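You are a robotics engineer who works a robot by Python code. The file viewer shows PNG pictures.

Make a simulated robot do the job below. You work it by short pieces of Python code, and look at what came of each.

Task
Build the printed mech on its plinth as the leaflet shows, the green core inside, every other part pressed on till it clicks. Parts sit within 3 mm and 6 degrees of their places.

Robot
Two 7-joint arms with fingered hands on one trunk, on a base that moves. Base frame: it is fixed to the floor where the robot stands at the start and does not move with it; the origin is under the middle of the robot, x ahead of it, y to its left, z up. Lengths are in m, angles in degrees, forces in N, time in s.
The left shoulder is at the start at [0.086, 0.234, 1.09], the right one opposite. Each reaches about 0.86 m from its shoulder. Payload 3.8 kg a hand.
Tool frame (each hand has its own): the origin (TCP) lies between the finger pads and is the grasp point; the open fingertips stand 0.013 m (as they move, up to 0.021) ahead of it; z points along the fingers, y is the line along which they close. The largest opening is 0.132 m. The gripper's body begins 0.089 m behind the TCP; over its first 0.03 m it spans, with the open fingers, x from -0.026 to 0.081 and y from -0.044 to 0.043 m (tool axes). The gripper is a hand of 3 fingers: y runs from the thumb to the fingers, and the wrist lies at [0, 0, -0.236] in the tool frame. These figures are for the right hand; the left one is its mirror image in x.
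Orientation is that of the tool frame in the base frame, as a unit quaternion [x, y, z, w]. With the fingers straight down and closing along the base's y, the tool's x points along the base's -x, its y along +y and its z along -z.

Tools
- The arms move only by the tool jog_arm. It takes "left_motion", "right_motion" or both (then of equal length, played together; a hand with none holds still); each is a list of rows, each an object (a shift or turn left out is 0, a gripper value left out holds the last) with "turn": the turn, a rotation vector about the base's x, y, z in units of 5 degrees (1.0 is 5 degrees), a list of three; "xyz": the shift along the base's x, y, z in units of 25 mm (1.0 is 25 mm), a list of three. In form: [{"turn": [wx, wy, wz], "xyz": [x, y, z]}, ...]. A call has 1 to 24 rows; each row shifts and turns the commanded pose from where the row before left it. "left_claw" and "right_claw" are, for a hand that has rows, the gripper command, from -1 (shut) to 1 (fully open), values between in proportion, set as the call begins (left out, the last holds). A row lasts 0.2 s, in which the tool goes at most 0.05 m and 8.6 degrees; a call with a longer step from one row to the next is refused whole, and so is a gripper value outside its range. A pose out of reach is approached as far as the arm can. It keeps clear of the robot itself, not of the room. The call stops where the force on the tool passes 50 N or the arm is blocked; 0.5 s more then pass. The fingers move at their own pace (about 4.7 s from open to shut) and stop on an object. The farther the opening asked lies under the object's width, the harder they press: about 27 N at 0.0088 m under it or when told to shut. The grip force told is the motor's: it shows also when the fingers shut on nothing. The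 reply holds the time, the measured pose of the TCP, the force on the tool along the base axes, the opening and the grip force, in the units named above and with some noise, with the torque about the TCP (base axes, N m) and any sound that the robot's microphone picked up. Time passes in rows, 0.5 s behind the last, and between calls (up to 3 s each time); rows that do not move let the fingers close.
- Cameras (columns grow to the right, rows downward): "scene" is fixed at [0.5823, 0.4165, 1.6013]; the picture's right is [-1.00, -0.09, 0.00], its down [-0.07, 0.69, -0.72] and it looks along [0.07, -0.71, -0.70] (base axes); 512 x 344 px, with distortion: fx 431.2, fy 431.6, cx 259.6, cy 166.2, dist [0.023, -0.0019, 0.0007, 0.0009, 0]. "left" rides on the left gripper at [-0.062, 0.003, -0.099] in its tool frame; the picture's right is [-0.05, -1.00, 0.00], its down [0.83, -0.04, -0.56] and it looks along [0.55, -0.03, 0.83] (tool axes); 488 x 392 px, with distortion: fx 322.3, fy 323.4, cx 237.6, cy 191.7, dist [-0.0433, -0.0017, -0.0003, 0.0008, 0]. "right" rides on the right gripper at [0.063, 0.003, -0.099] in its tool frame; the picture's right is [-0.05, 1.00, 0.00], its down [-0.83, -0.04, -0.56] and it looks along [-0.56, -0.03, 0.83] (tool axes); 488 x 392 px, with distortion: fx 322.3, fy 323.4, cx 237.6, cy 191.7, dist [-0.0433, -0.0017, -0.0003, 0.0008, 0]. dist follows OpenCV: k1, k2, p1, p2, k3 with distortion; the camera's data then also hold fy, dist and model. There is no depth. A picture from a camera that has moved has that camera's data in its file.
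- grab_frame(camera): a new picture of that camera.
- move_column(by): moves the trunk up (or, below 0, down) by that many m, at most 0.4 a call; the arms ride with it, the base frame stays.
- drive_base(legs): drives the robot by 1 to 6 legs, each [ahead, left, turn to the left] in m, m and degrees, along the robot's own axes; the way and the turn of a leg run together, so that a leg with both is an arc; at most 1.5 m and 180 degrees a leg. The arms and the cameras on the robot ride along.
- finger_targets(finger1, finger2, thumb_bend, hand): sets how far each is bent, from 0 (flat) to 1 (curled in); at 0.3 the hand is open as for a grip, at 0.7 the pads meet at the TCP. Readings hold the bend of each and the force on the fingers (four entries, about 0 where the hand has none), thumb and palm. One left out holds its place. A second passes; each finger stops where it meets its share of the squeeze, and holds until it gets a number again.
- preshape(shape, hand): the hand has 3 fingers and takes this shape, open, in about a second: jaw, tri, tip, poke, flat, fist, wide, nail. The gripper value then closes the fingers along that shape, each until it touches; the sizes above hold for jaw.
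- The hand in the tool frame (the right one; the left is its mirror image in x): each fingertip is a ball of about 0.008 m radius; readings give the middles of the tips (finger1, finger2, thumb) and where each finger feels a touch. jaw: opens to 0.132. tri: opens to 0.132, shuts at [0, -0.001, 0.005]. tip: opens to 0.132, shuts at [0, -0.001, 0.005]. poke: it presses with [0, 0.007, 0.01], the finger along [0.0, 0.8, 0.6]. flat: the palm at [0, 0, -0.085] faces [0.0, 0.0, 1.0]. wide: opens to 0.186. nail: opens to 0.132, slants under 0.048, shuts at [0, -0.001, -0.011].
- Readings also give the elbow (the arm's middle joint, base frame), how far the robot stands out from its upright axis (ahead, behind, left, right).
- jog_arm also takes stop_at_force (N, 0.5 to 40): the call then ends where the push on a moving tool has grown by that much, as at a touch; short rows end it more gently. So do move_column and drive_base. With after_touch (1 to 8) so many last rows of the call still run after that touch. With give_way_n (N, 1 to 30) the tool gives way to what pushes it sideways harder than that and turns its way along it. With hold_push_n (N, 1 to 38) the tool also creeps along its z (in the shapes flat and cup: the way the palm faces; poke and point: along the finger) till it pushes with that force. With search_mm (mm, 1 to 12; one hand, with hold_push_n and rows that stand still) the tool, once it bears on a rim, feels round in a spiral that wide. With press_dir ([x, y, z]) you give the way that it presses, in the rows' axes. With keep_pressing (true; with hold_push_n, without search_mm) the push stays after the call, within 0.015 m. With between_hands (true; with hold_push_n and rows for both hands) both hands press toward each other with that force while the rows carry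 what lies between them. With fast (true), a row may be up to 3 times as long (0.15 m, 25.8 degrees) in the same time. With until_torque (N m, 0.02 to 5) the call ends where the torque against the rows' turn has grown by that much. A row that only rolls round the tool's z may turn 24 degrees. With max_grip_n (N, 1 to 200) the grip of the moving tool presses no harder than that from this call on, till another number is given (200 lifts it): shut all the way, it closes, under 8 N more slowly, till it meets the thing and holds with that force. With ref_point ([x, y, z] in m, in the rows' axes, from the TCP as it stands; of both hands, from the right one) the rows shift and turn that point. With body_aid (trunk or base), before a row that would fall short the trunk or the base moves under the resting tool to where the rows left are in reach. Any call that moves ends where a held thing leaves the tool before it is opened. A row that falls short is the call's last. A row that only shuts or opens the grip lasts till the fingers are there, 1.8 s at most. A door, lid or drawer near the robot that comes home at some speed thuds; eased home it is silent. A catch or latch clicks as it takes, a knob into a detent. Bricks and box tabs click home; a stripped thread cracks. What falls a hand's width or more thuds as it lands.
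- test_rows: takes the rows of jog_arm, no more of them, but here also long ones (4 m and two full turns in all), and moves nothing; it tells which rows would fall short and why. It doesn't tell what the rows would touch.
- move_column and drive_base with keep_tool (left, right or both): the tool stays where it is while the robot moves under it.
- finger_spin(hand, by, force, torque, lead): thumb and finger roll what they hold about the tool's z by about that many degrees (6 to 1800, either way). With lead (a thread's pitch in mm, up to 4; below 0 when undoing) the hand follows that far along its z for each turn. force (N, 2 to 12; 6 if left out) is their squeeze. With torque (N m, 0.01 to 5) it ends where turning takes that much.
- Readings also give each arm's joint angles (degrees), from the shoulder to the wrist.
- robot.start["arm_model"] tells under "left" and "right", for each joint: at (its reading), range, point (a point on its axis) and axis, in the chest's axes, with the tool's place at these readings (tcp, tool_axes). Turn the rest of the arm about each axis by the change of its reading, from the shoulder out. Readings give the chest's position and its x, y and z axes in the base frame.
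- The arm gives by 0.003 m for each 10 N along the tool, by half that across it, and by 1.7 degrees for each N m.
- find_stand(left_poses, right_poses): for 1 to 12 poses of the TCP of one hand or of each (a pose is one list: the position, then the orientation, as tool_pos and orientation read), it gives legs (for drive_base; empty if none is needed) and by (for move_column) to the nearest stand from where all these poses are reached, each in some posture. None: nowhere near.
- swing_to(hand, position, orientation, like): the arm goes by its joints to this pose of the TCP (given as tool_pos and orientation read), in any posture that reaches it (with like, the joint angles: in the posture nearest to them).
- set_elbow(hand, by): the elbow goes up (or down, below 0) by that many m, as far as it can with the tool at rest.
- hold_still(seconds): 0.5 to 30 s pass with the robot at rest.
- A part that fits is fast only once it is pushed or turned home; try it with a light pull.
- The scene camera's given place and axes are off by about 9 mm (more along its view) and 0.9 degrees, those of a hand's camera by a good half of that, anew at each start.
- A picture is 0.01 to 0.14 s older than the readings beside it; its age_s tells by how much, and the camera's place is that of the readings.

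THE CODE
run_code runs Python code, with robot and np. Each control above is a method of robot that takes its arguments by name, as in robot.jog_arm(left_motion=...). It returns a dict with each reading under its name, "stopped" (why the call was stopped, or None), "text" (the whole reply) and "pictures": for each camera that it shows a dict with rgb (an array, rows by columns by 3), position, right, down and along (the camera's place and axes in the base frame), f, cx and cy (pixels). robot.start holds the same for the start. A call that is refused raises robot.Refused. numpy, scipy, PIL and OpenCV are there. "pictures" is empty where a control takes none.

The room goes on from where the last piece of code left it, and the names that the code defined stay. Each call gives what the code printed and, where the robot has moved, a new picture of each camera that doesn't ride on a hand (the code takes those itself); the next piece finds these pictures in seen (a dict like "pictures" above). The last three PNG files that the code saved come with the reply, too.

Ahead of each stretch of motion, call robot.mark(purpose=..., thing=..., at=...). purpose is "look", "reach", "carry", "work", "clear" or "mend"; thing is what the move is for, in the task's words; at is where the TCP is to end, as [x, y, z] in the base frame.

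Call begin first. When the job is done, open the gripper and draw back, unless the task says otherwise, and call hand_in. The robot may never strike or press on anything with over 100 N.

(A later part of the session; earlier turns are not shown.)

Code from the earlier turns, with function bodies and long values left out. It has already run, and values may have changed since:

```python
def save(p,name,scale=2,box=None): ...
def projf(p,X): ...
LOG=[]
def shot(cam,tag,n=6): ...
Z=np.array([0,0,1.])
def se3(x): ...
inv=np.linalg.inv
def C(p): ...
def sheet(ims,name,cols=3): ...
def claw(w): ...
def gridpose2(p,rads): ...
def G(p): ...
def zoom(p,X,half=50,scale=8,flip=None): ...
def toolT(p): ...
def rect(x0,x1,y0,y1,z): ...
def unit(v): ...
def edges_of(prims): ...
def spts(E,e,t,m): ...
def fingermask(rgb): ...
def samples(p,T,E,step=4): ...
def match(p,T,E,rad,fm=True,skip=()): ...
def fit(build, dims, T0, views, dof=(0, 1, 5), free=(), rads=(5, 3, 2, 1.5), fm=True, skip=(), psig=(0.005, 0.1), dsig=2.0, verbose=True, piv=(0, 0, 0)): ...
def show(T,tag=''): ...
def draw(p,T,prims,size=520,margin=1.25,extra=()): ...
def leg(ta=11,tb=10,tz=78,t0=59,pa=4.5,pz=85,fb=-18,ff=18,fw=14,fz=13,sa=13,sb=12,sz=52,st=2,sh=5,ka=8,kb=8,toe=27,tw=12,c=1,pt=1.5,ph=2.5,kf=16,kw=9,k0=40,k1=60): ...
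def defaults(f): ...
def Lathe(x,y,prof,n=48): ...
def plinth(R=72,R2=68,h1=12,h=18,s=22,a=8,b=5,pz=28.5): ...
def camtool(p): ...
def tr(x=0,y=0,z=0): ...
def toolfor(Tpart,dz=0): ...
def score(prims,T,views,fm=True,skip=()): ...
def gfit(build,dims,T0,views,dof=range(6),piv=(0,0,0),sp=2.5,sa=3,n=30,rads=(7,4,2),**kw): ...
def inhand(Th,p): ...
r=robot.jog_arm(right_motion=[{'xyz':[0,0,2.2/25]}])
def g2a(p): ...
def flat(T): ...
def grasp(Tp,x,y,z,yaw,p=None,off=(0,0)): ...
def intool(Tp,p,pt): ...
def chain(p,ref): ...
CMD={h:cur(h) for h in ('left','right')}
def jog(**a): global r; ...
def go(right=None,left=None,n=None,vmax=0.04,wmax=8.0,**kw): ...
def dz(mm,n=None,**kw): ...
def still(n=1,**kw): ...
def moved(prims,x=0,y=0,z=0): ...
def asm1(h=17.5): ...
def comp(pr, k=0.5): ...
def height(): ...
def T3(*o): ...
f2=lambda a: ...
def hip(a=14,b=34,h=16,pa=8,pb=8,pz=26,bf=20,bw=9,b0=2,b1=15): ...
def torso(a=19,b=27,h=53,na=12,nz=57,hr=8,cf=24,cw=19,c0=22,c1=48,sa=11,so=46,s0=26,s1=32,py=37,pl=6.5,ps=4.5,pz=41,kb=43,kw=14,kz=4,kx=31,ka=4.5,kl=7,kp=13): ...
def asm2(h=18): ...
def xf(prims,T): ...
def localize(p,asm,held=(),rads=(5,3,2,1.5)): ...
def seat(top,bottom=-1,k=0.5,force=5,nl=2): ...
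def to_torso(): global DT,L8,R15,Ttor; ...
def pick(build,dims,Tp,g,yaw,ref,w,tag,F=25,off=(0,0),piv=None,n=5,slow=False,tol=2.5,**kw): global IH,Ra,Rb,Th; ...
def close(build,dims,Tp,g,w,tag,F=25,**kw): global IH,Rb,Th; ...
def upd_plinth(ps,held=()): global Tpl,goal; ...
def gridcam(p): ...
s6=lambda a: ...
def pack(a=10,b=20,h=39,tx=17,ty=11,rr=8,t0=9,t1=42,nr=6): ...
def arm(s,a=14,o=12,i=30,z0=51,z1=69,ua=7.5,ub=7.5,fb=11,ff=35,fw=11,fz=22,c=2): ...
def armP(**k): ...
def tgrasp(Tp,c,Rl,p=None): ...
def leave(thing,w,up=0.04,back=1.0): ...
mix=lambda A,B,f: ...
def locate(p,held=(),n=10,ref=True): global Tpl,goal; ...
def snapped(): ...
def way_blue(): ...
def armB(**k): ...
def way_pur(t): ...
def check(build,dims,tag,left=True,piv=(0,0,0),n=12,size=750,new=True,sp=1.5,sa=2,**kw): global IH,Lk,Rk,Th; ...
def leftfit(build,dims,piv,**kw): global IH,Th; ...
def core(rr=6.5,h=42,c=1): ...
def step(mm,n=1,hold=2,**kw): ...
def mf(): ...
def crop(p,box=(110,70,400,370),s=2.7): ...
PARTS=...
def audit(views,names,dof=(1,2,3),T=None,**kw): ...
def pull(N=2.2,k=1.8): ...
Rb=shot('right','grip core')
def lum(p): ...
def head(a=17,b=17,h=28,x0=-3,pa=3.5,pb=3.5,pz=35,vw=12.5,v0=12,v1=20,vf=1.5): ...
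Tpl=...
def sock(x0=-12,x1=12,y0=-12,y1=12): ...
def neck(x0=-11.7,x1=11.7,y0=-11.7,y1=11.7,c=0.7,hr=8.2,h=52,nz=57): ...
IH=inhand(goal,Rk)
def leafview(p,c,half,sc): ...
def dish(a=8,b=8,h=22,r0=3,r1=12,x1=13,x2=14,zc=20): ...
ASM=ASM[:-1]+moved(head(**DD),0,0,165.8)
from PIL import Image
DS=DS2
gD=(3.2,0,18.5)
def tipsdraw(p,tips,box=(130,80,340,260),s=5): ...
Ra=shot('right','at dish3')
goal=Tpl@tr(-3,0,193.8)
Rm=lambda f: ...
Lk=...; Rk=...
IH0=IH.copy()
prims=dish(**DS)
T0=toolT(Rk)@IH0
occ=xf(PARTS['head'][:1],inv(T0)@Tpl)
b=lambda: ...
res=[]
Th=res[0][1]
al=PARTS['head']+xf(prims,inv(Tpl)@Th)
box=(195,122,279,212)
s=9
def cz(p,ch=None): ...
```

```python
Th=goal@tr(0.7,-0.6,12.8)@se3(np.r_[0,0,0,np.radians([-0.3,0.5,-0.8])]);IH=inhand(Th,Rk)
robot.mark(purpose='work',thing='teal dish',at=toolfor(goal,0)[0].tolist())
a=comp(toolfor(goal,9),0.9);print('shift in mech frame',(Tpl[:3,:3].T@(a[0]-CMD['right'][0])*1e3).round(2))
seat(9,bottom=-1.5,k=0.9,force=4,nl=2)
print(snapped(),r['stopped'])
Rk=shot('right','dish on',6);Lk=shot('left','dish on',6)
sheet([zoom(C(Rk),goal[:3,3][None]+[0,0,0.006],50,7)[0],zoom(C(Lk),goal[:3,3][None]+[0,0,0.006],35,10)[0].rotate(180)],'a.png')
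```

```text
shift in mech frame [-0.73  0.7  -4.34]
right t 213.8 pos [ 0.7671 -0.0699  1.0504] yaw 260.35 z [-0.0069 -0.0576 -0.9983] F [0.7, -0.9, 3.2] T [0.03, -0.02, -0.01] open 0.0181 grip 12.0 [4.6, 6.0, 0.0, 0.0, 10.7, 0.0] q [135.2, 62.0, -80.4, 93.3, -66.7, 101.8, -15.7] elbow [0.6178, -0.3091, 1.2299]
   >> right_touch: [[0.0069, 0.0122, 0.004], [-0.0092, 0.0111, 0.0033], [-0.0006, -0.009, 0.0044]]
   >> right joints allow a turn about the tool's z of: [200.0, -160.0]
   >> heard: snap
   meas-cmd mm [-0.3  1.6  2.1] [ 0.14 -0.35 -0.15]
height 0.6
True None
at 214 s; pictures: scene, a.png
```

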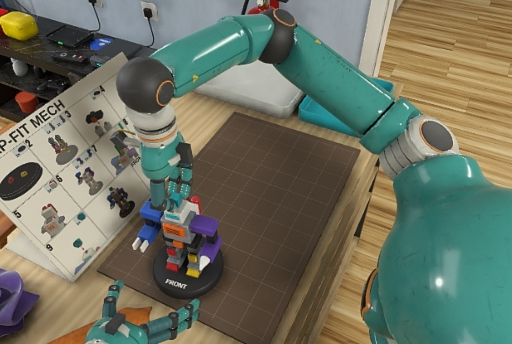

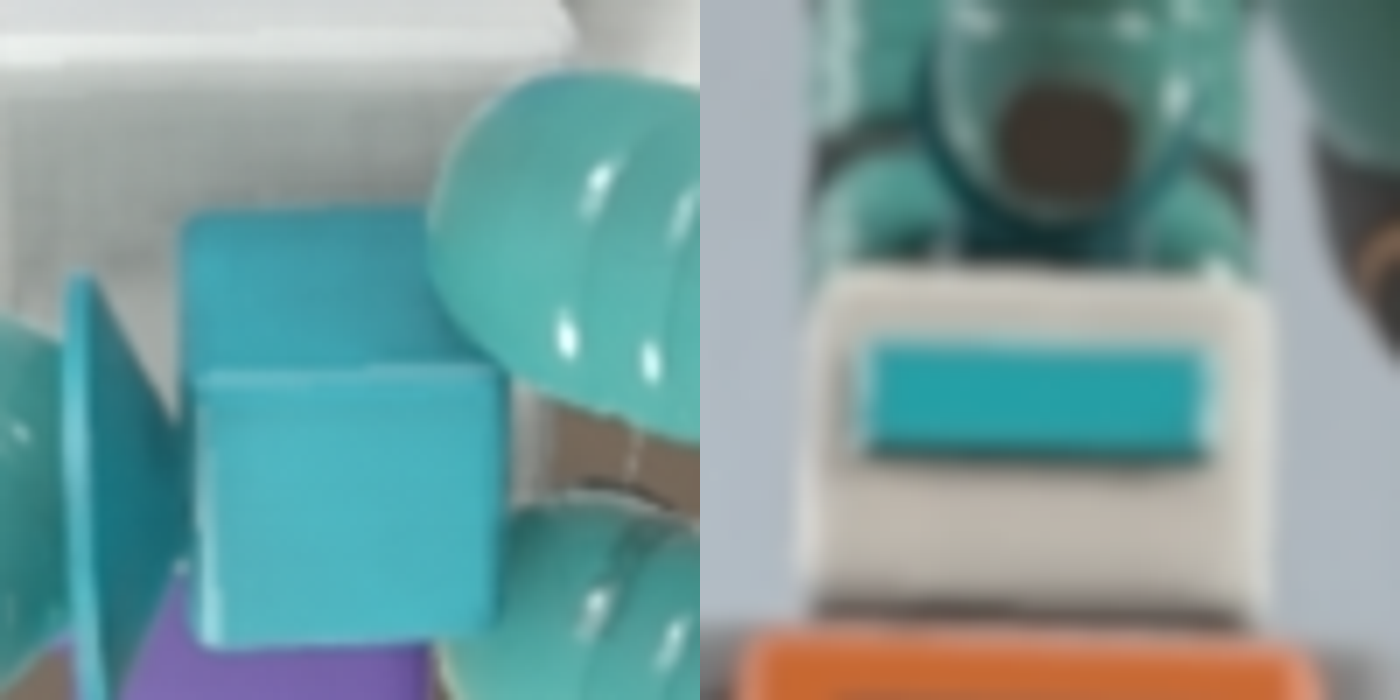

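```python
robot.mark(purpose='work',thing='teal dish',at=(CMD['right'][0]+0.0025*Z).tolist())
step(2.0,2)
for i in range(3):
    F=r['right_mean force'][2]
    if F<-1.0 or 'pop' in r['text']: break
    step(0.6,1)
print('pop' in r['text'],r['right_mean force'])
```

```text
right t 214.6 pos [ 0.7678 -0.0699  1.0515] yaw 260.47 z [-0.0088 -0.0575 -0.9983] F [0.6, -0.4, -3.0] T [0.05, -0.01, 0.0] open 0.0181 grip 12.0 [4.2, 6.1, 0.0, 0.0, 10.0, 0.0] q [135.2, 61.9, -80.3, 93.1, -66.6, 102.0, -15.8] elbow [0.6205, -0.3077, 1.2334]
   >> left_mean force: [-0.56, 0.1, -0.07]
   >> right_mean force: [0.45, 0.08, -3.23]
   >> right_touch: [[0.0069, 0.0121, 0.004], [-0.0087, 0.0111, 0.0049], [-0.0002, -0.0089, 0.0038]]
   >> right joints allow a turn about the tool's z of: [200.0, -160.0]
   meas-cmd mm [ 1.2 -0.3  1.1] [ 0.17 -0.2  -0.01]
   height 1.6
False [0.45, 0.08, -3.23]
at 215 s; pictures: scene
```

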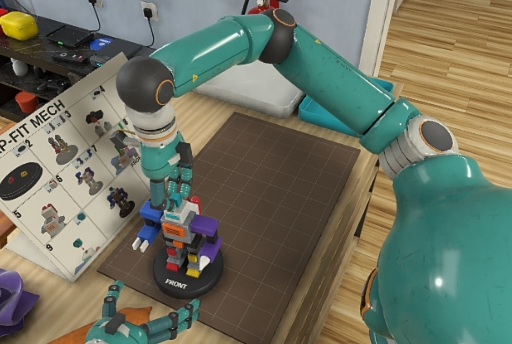

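```python
pR,RR=CMD['right'];pL,RL=CMD['left']
wR=[(pR+[0,0,0.04],RR),(pR+[0.04,-0.05,0.11],RR)]
wL=[(pL+0.06*Tpl[:3,0]+[0,0,0.07],RL)]
print(go(right=wR,left=wL,n=7,test=True))
robot.mark(purpose='clear',thing='teal dish',at=wR[-1][0].tolist())
jog(right_motion=[{'xyz':[0,0,-1.0/25]}]+[{'xyz':[0,0,0]}]*3,right_claw=claw(0.042))
print('pop' in r['text'], r['right_opening'], r['right_finger forces'])
if 'pop' not in r['text'] and r['right_opening']>0.034:
    Rf0=shot('right','dish released',6)
    go(right=wR,left=wL,n=7,right_claw=claw(0.09))
    Rf=shot('right','final',6);Lf=shot('left','final',6);Sf=shot('scene','final',6)
    sheet([crop(Rf0,(130,160,380,392),3),crop(Rf,(100,60,400,360),2.5)],'a.png');crop(Lf,(130,0,400,392),2.8).save('b.png');save(Sf,'c.png',3)
```

```text
7 every row is in reach
left fingertips at the last pose, as now bent (base frame): [[0.736, 0.117, 0.967], [0.734, 0.106, 0.989], [0.88, 0.079, 0.979]]
right fingertips at the last pose, as now bent (base frame): [[0.817, -0.138, 1.159], [0.794, -0.134, 1.16], [0.811, -0.105, 1.159]]
True
right t 216.4 pos [ 0.7678 -0.0699  1.0515] yaw 260.35 z [-0.0069 -0.0576 -0.9983] F [0.0, -0.2, 0.0] T [0.02, -0.01, 0.02] open 0.0422 grip 0.0 [0.0, 0.0, 0.0, 0.0, 0.0, 0.0] q [135.2, 61.9, -80.4, 93.0, -66.7, 102.0, -15.8] elbow [0.6205, -0.3077, 1.2334]
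   >> left_mean force: [-0.1, -0.09, -0.05]
   >> right_mean force: [0.08, 0.02, 0.14]
   >> right joints allow a turn about the tool's z of: [200.0, -160.0]
   meas-cmd mm [ 1.2 -0.3  2.2] [ 0.11 -0.23 -0.03]
False 0.0422 [0.0, 0.0, 0.0, 0.0, 0.0, 0.0]
left t 218.3 pos [0.8071 0.0986 0.9804] yaw 167.11 z [-0.1978 -0.8668 -0.4577] F [-0.7, -0.3, 0.0] T [0.01, 0.03, -0.02] open 0.132 grip 0.0 [0.0, 0.0, 0.1, 0.0, 0.0, 0.0] q [100.7, 59.5, -65.2, 79.5, -32.6, 67.1, 15.3] elbow [0.6054, 0.4743, 1.0772]
   >> left joints allow a turn about the tool's z of: [200.0, -200.0]
   >> right joints allow a turn about the tool's z of: [220.0, -130.0]
   meas-cmd mm [-0.9 -1.8  2.9] [0.04 0.1  0.  ]
right t 218.3 pos [ 0.8098 -0.1202  1.161 ] yaw 260.47 z [-0.0088 -0.0575 -0.9983] F [0.1, 0.3, -0.1] T [-0.01, -0.01, -0.01] open 0.0871 grip 0.1 [0.1, 0.0, 0.1, 0.0, 0.0, 0.0] q [148.2, 58.9, -88.8, 67.5, -63.5, 113.0, -35.5] elbow [0.6014, -0.2825, 1.2808]
   >> left joints allow a turn about the tool's z of: [200.0, -200.0]
   >> right joints allow a turn about the tool's z of: [220.0, -130.0]
   meas-cmd mm [1.1 1.3 1.4] [ 0.22 -0.2  -0.1 ]
at 218 s; pictures: scene, a.png, b.png, c.png
```

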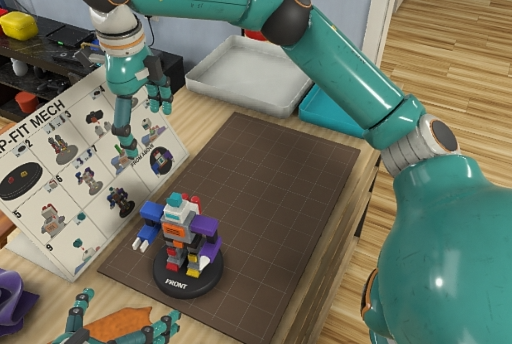

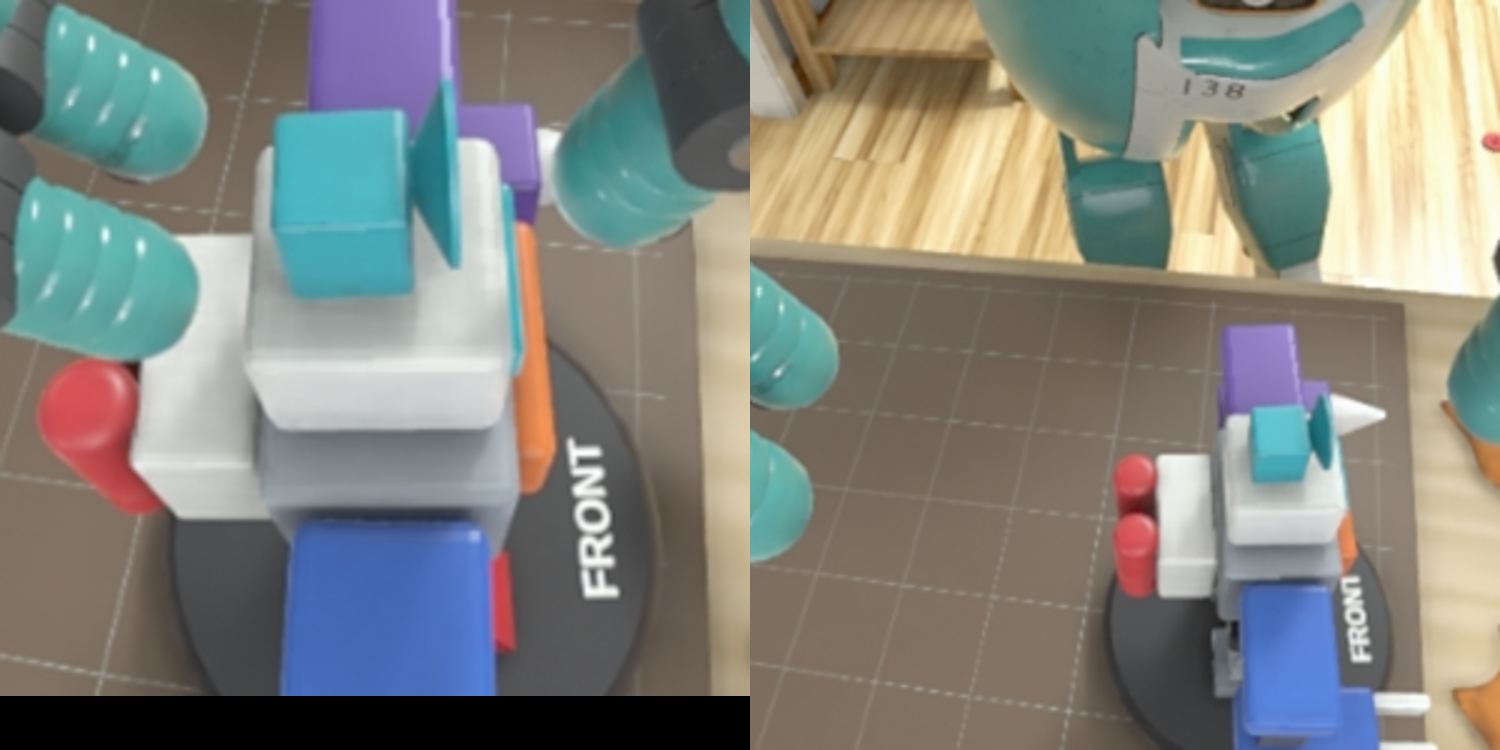

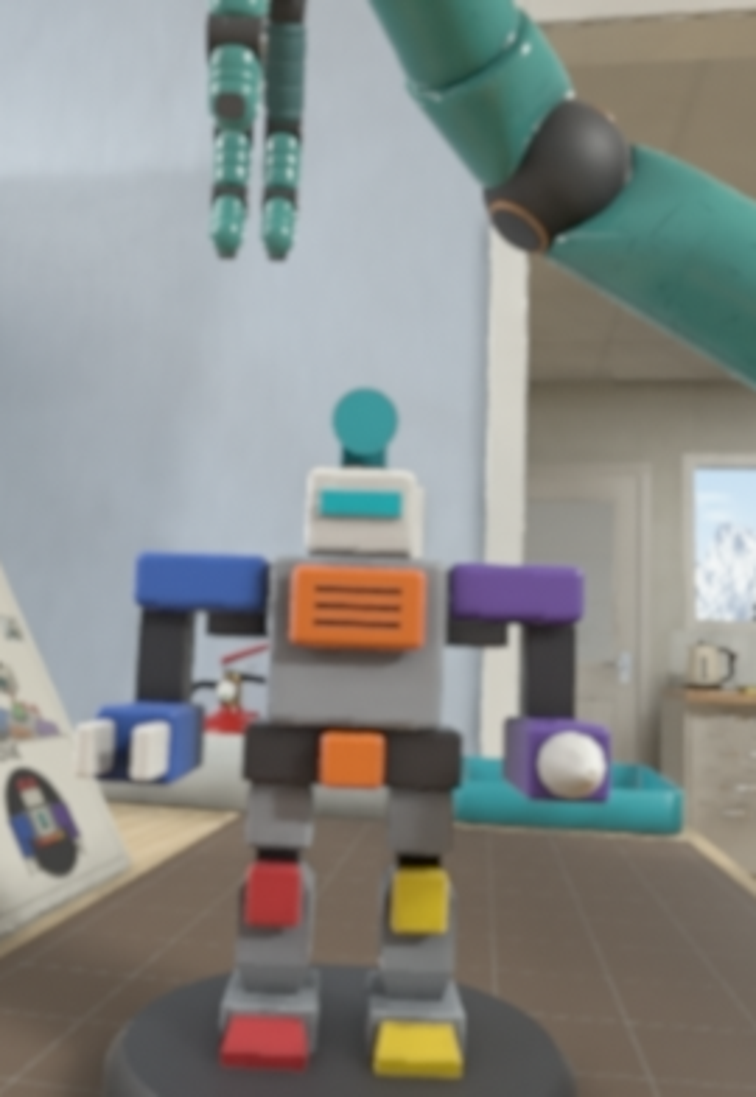

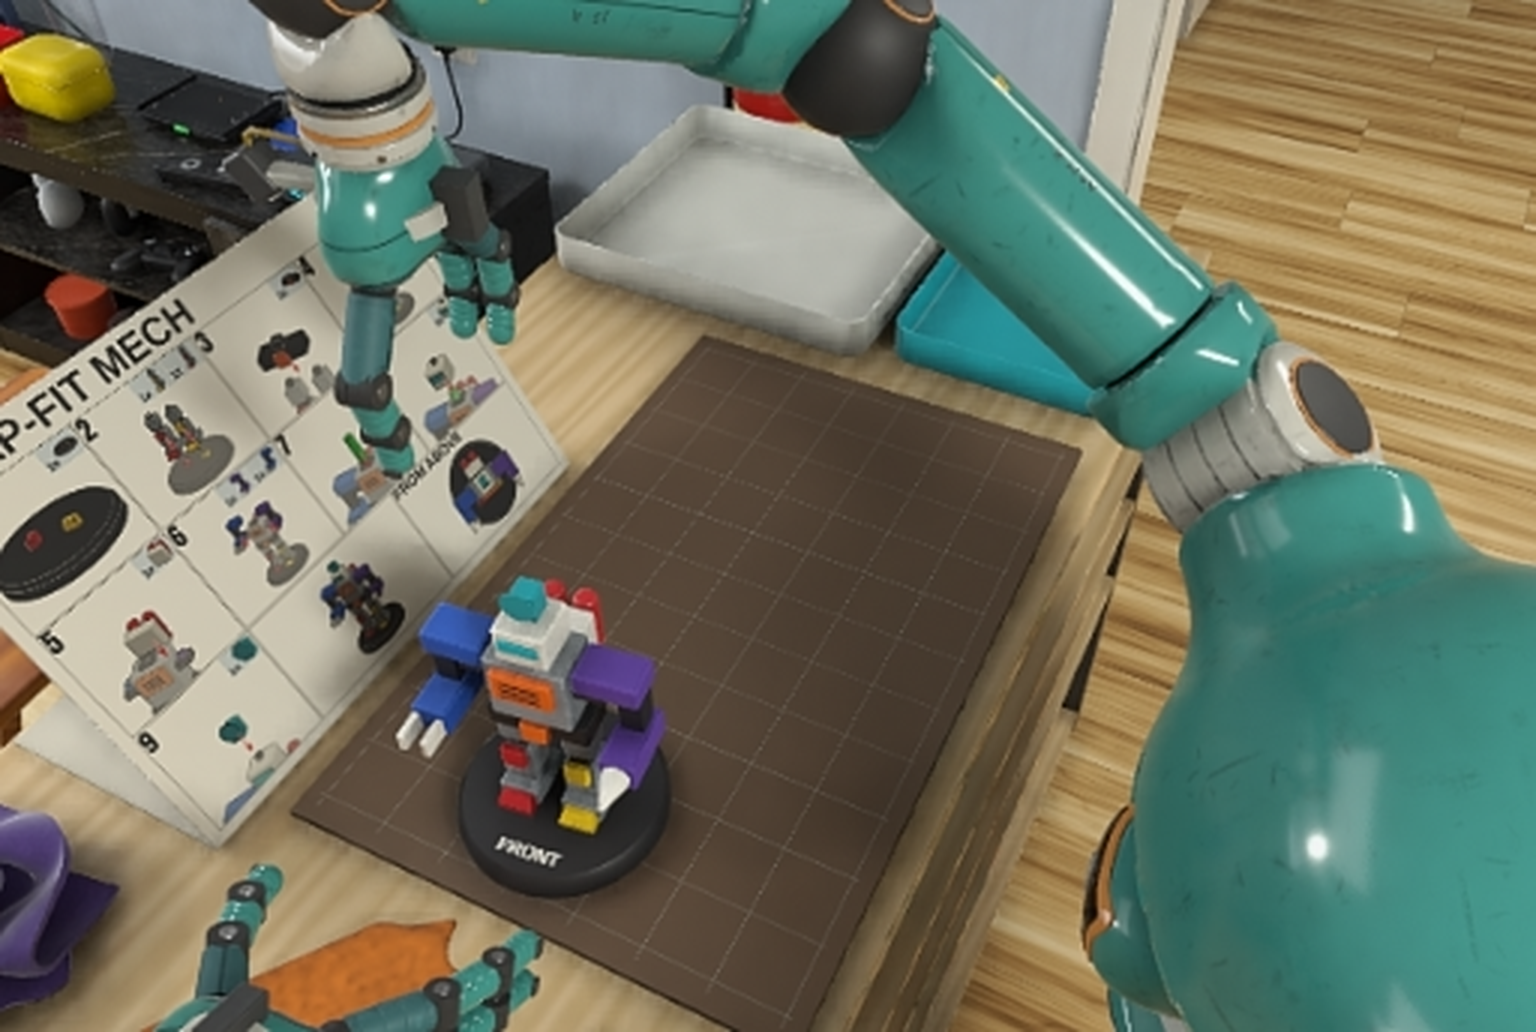

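```python
if 'dish' not in PARTS:
    PARTS['dish']=xf(dish(**DS),tr(-3,0,193.8));ASM=list(ASM)+PARTS['dish']
locate(Rf,n=6);localize(Lf,ASM,rads=(8,5,3,2,1.5))
audit([G(Rf),G(Lf)],list(PARTS),dof=(1,2,3),rads=(3,2,1.5),fm=False)
audit([G(Rf)],[k for k in PARTS if k in('head','dish','pack','blue','purple','torso')],dof=(0,5),rads=(3,2,1.5),fm=False)
sheet([draw(G(Lf),Tpl,ASM,900,1.05),draw(G(Rf),Tpl,ASM,900,1.05)],'z.png')
save(Rf,'a.png',2)
# floor point of the red thing
u,v=488-1-(100+(1492-750)/2.5),392-1-(60+142/2.5)
c=C(Rf);dvec=np.array(c['along'])+(u-c['cx'])/c['f']*np.array(c['right'])+(v-c['cy'])/c['f']*np.array(c['down']);P=np.array(c['position'])-dvec*c['position'][2]/dvec[2];print(P)
ims=[]
for p in [dict(q,cam=k,tag='start') for k,q in robot.start['pictures'].items()]+LOG:
    uv=projf(p,P[None])[0];H,W=p['rgb'].shape[:2]
    if 0<uv[0]<W and 0<uv[1]<H: ims.append((p['cam'],p['tag'],zoom(p,P[None],35,3)[0]))
print([(a,b) for a,b,_ in ims][:28]);sheet([i[2] for i in ims[:28]],'b.png',7)
```

```text
scores [226, 226, 226, 225, 225, 225]
n [477] med 0.47 sd [np.float64(0.08), np.float64(0.1), np.float64(0.14)] {}
 pos [ 0.7679 -0.0713  0.8394] yaw,pitch,roll [77.03  0.    0.  ]
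plinth change pos [-0.0002 -0.0004  0.0011] yaw,pitch,roll [-0.15  0.    0.  ]
 loc left 544 0 0.4 [ 0.4  0.8 -2. ] [-0.02  0.    0.06]
plinth   [ 0.   0.8 -0.6] [-0.   0.  -0.4]
red      [-0.   0.1 -0. ] [-0.  0. -0.]
yellow   [ 0. -0.  0.] [-0.   0.   0.5]
hip      [-0.   0.4 -0.3] [-0.  0. -0.]
torso    [-0.  -0.3 -0.1] [-0.   0.  -0.1]
pack     [ 0.   1.4 -3.3] [-0.   0.  -2.5]
blue     [ 0.  -0.3  0.1] [-0.   0.  -0.1]
purple   [0.  0.  0.4] [-0.  0.  0.]
head     [0.  0.  0.2] [-0.   0.  -0.5]
dish     [ 0.   0.2 -0.2] [-0.   0.   1.7]
torso    [-0.4 -0.   0. ] [1.4 0.  0. ]
pack     [ 0.5 -0.   0. ] [-2.2  0.   0. ]
blue     [ 0.1 -0.   0. ] [-0.8  0.   0. ]
purple   [-0.9 -0.   0. ] [-0.1  0.   0. ]
head     [ 0.1 -0.   0. ] [0. 0. 0.]
dish     [-0.2 -0.   0. ] [1.7 0.  0. ]
[-0.2843  0.8677  0.    ]
[('left', 'start'), ('left', 'stand'), ('left', 'stand2'), ('left', 'side1'), ('right', 'hover red'), ('right', 'hover red b'), ('right', 'red over peg'), ('right', 'red on peg'), ('right', 'red pressed'), ('right', 'red pulled'), ('right', 'yellow over peg'), ('right', 'yellow pressed'), ('right', 'above hip'), ('right', 'at hip'), ('right', 'grip hip'), ('right', 'hip over pegs'), ('right', 'hip pressed'), ('right', 'torso over peg'), ('right', 'torso pressed'), ('right', 'blue beside'), ('right', 'blue over peg'), ('right', 'blue pressed'), ('right', 'blue pulled'), ('right', 'purple beside'), ('right', 'purple over peg'), ('right', 'purple pressed'), ('right', 'above core'), ('right', 'regrip purple')]
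at 218 s; pictures: z.png, a.png, b.png
```

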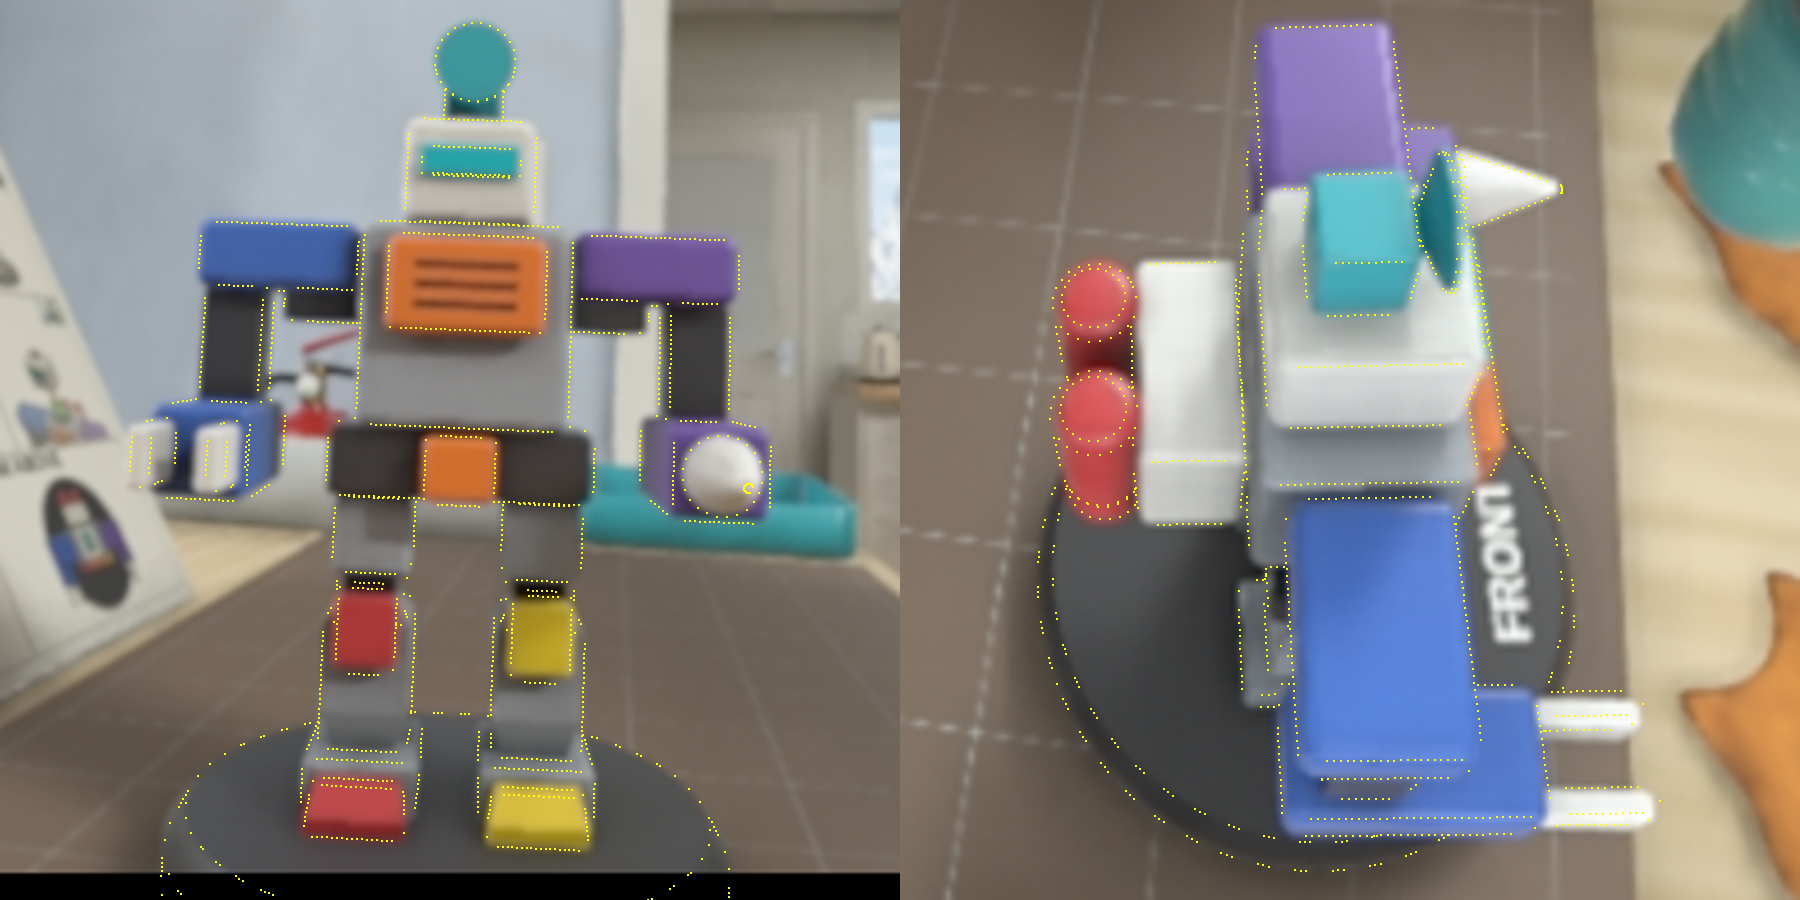

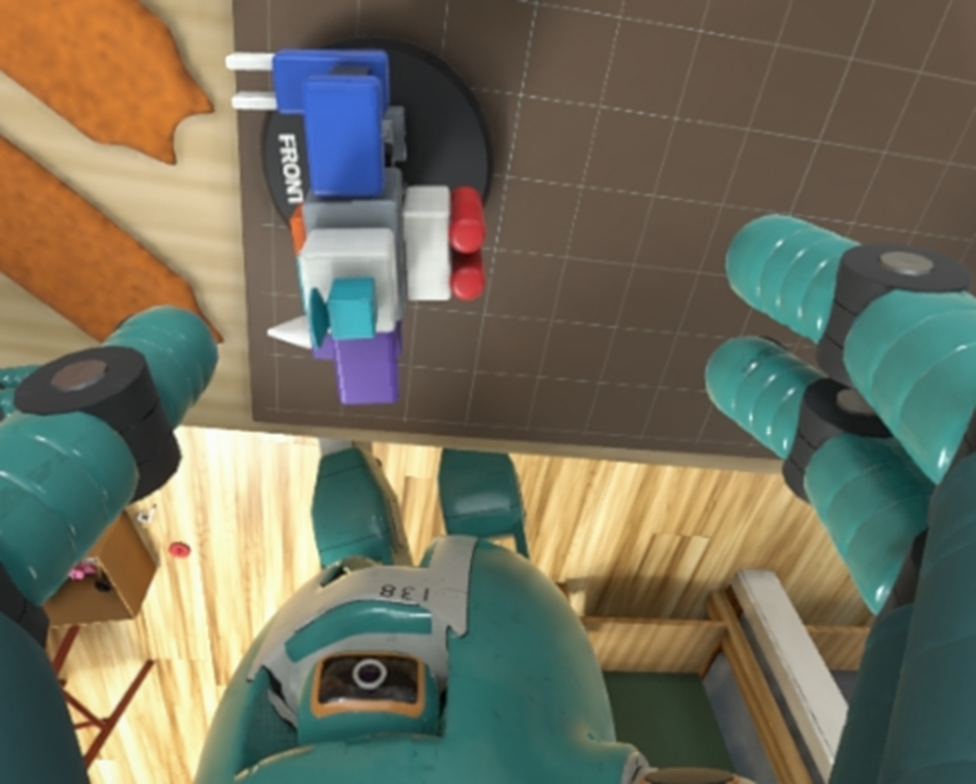

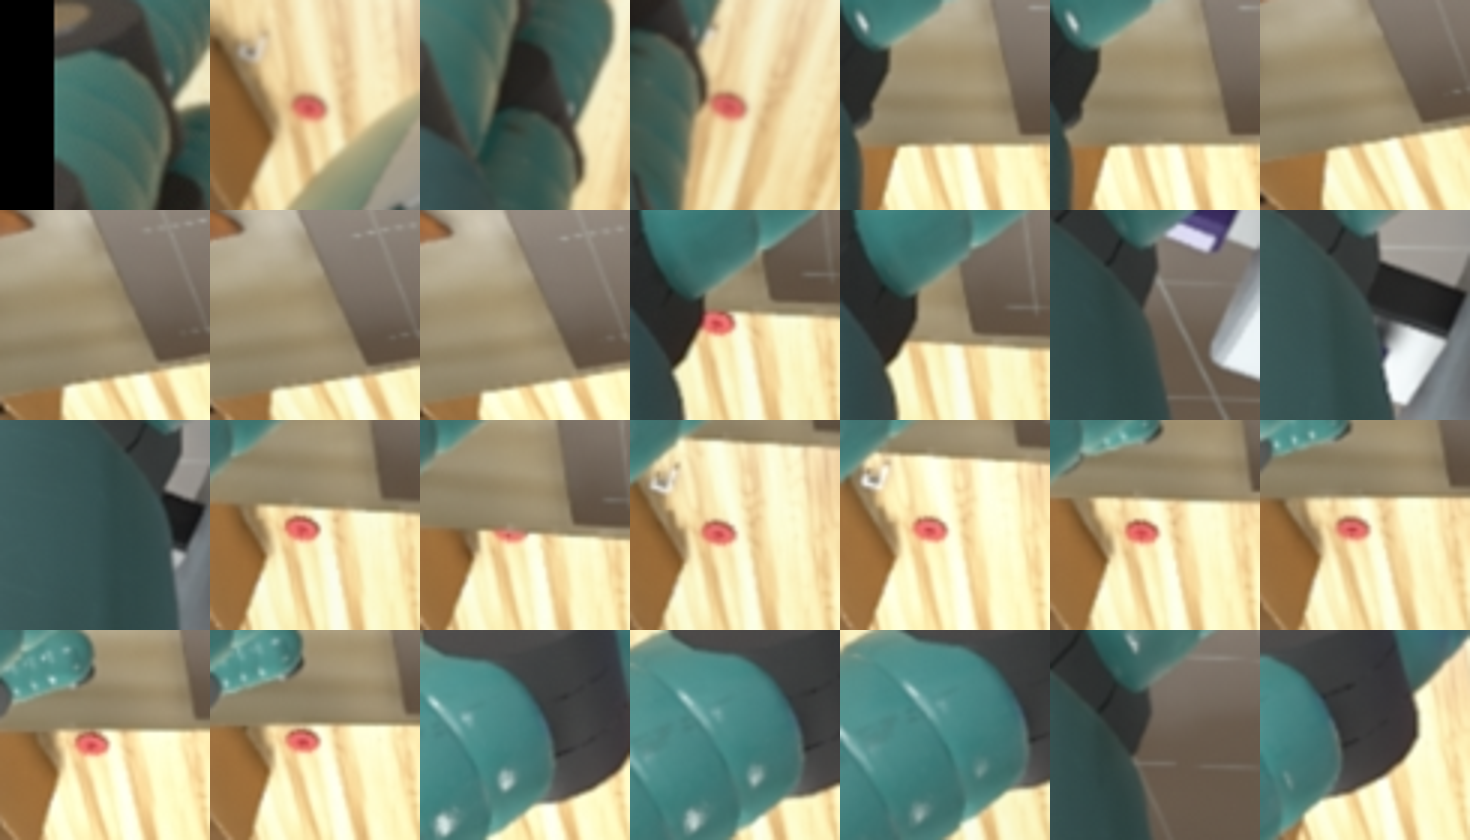

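```python
Rf0['Tbest']=gridpose2(C(Rf0),(4,2.5))[0];localize(Rf0,ASM)
audit([G(Rf),G(Rf0),G(Sf)],['pack'],dof=(0,1,2),rads=(3,2,1.5))
audit([G(Rf),G(Rf0),G(Sf)],['pack'],dof=(2,),rads=(3,2,1.5))
audit([G(Rf),G(Rf0),G(Sf)],['pack'],dof=range(6),rads=(3,2,1.5))
sheet([draw(G(Rf0),Tpl,ASM,800,0.8),draw(G(Sf),Tpl,ASM,800,1.0)],'z.png')
```

```text
loc right 354 49 0.28 [-0.3 -0.4 -0.2] [-0.01 -0.19  0.19]
pack     [ 0.6 -0.1  0. ] [-0.  0.  0.]
pack     [ 0.   0.  -0.1] [-0.  0.  0.]
pack     [ 0.2  0.1 -0. ] [ 0.2  2.1 -1.8]
at 218 s; pictures: z.png
```

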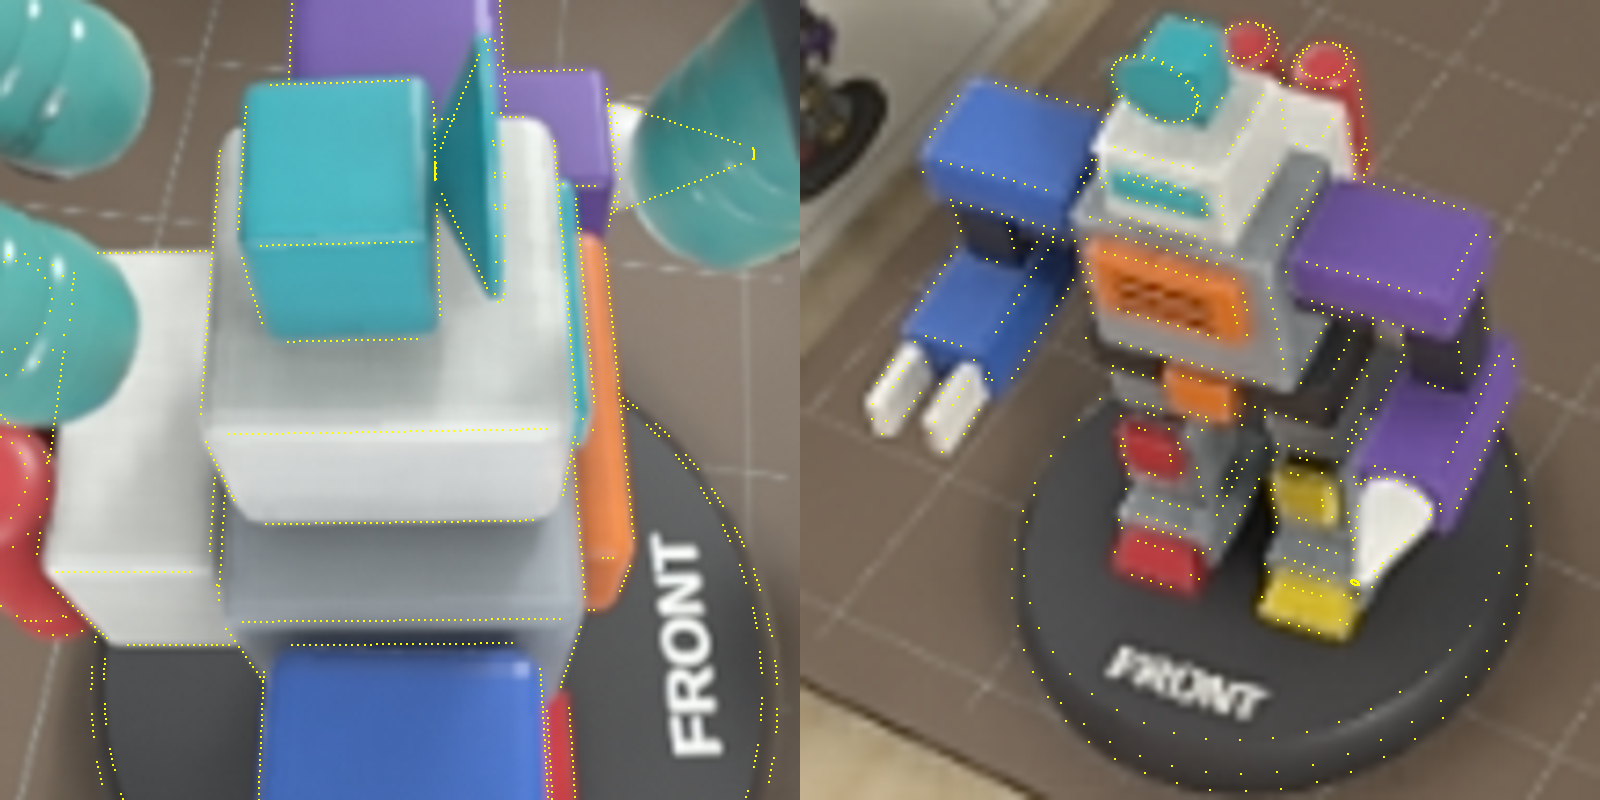

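Request:
hand_in()

```text
Handed in.
```

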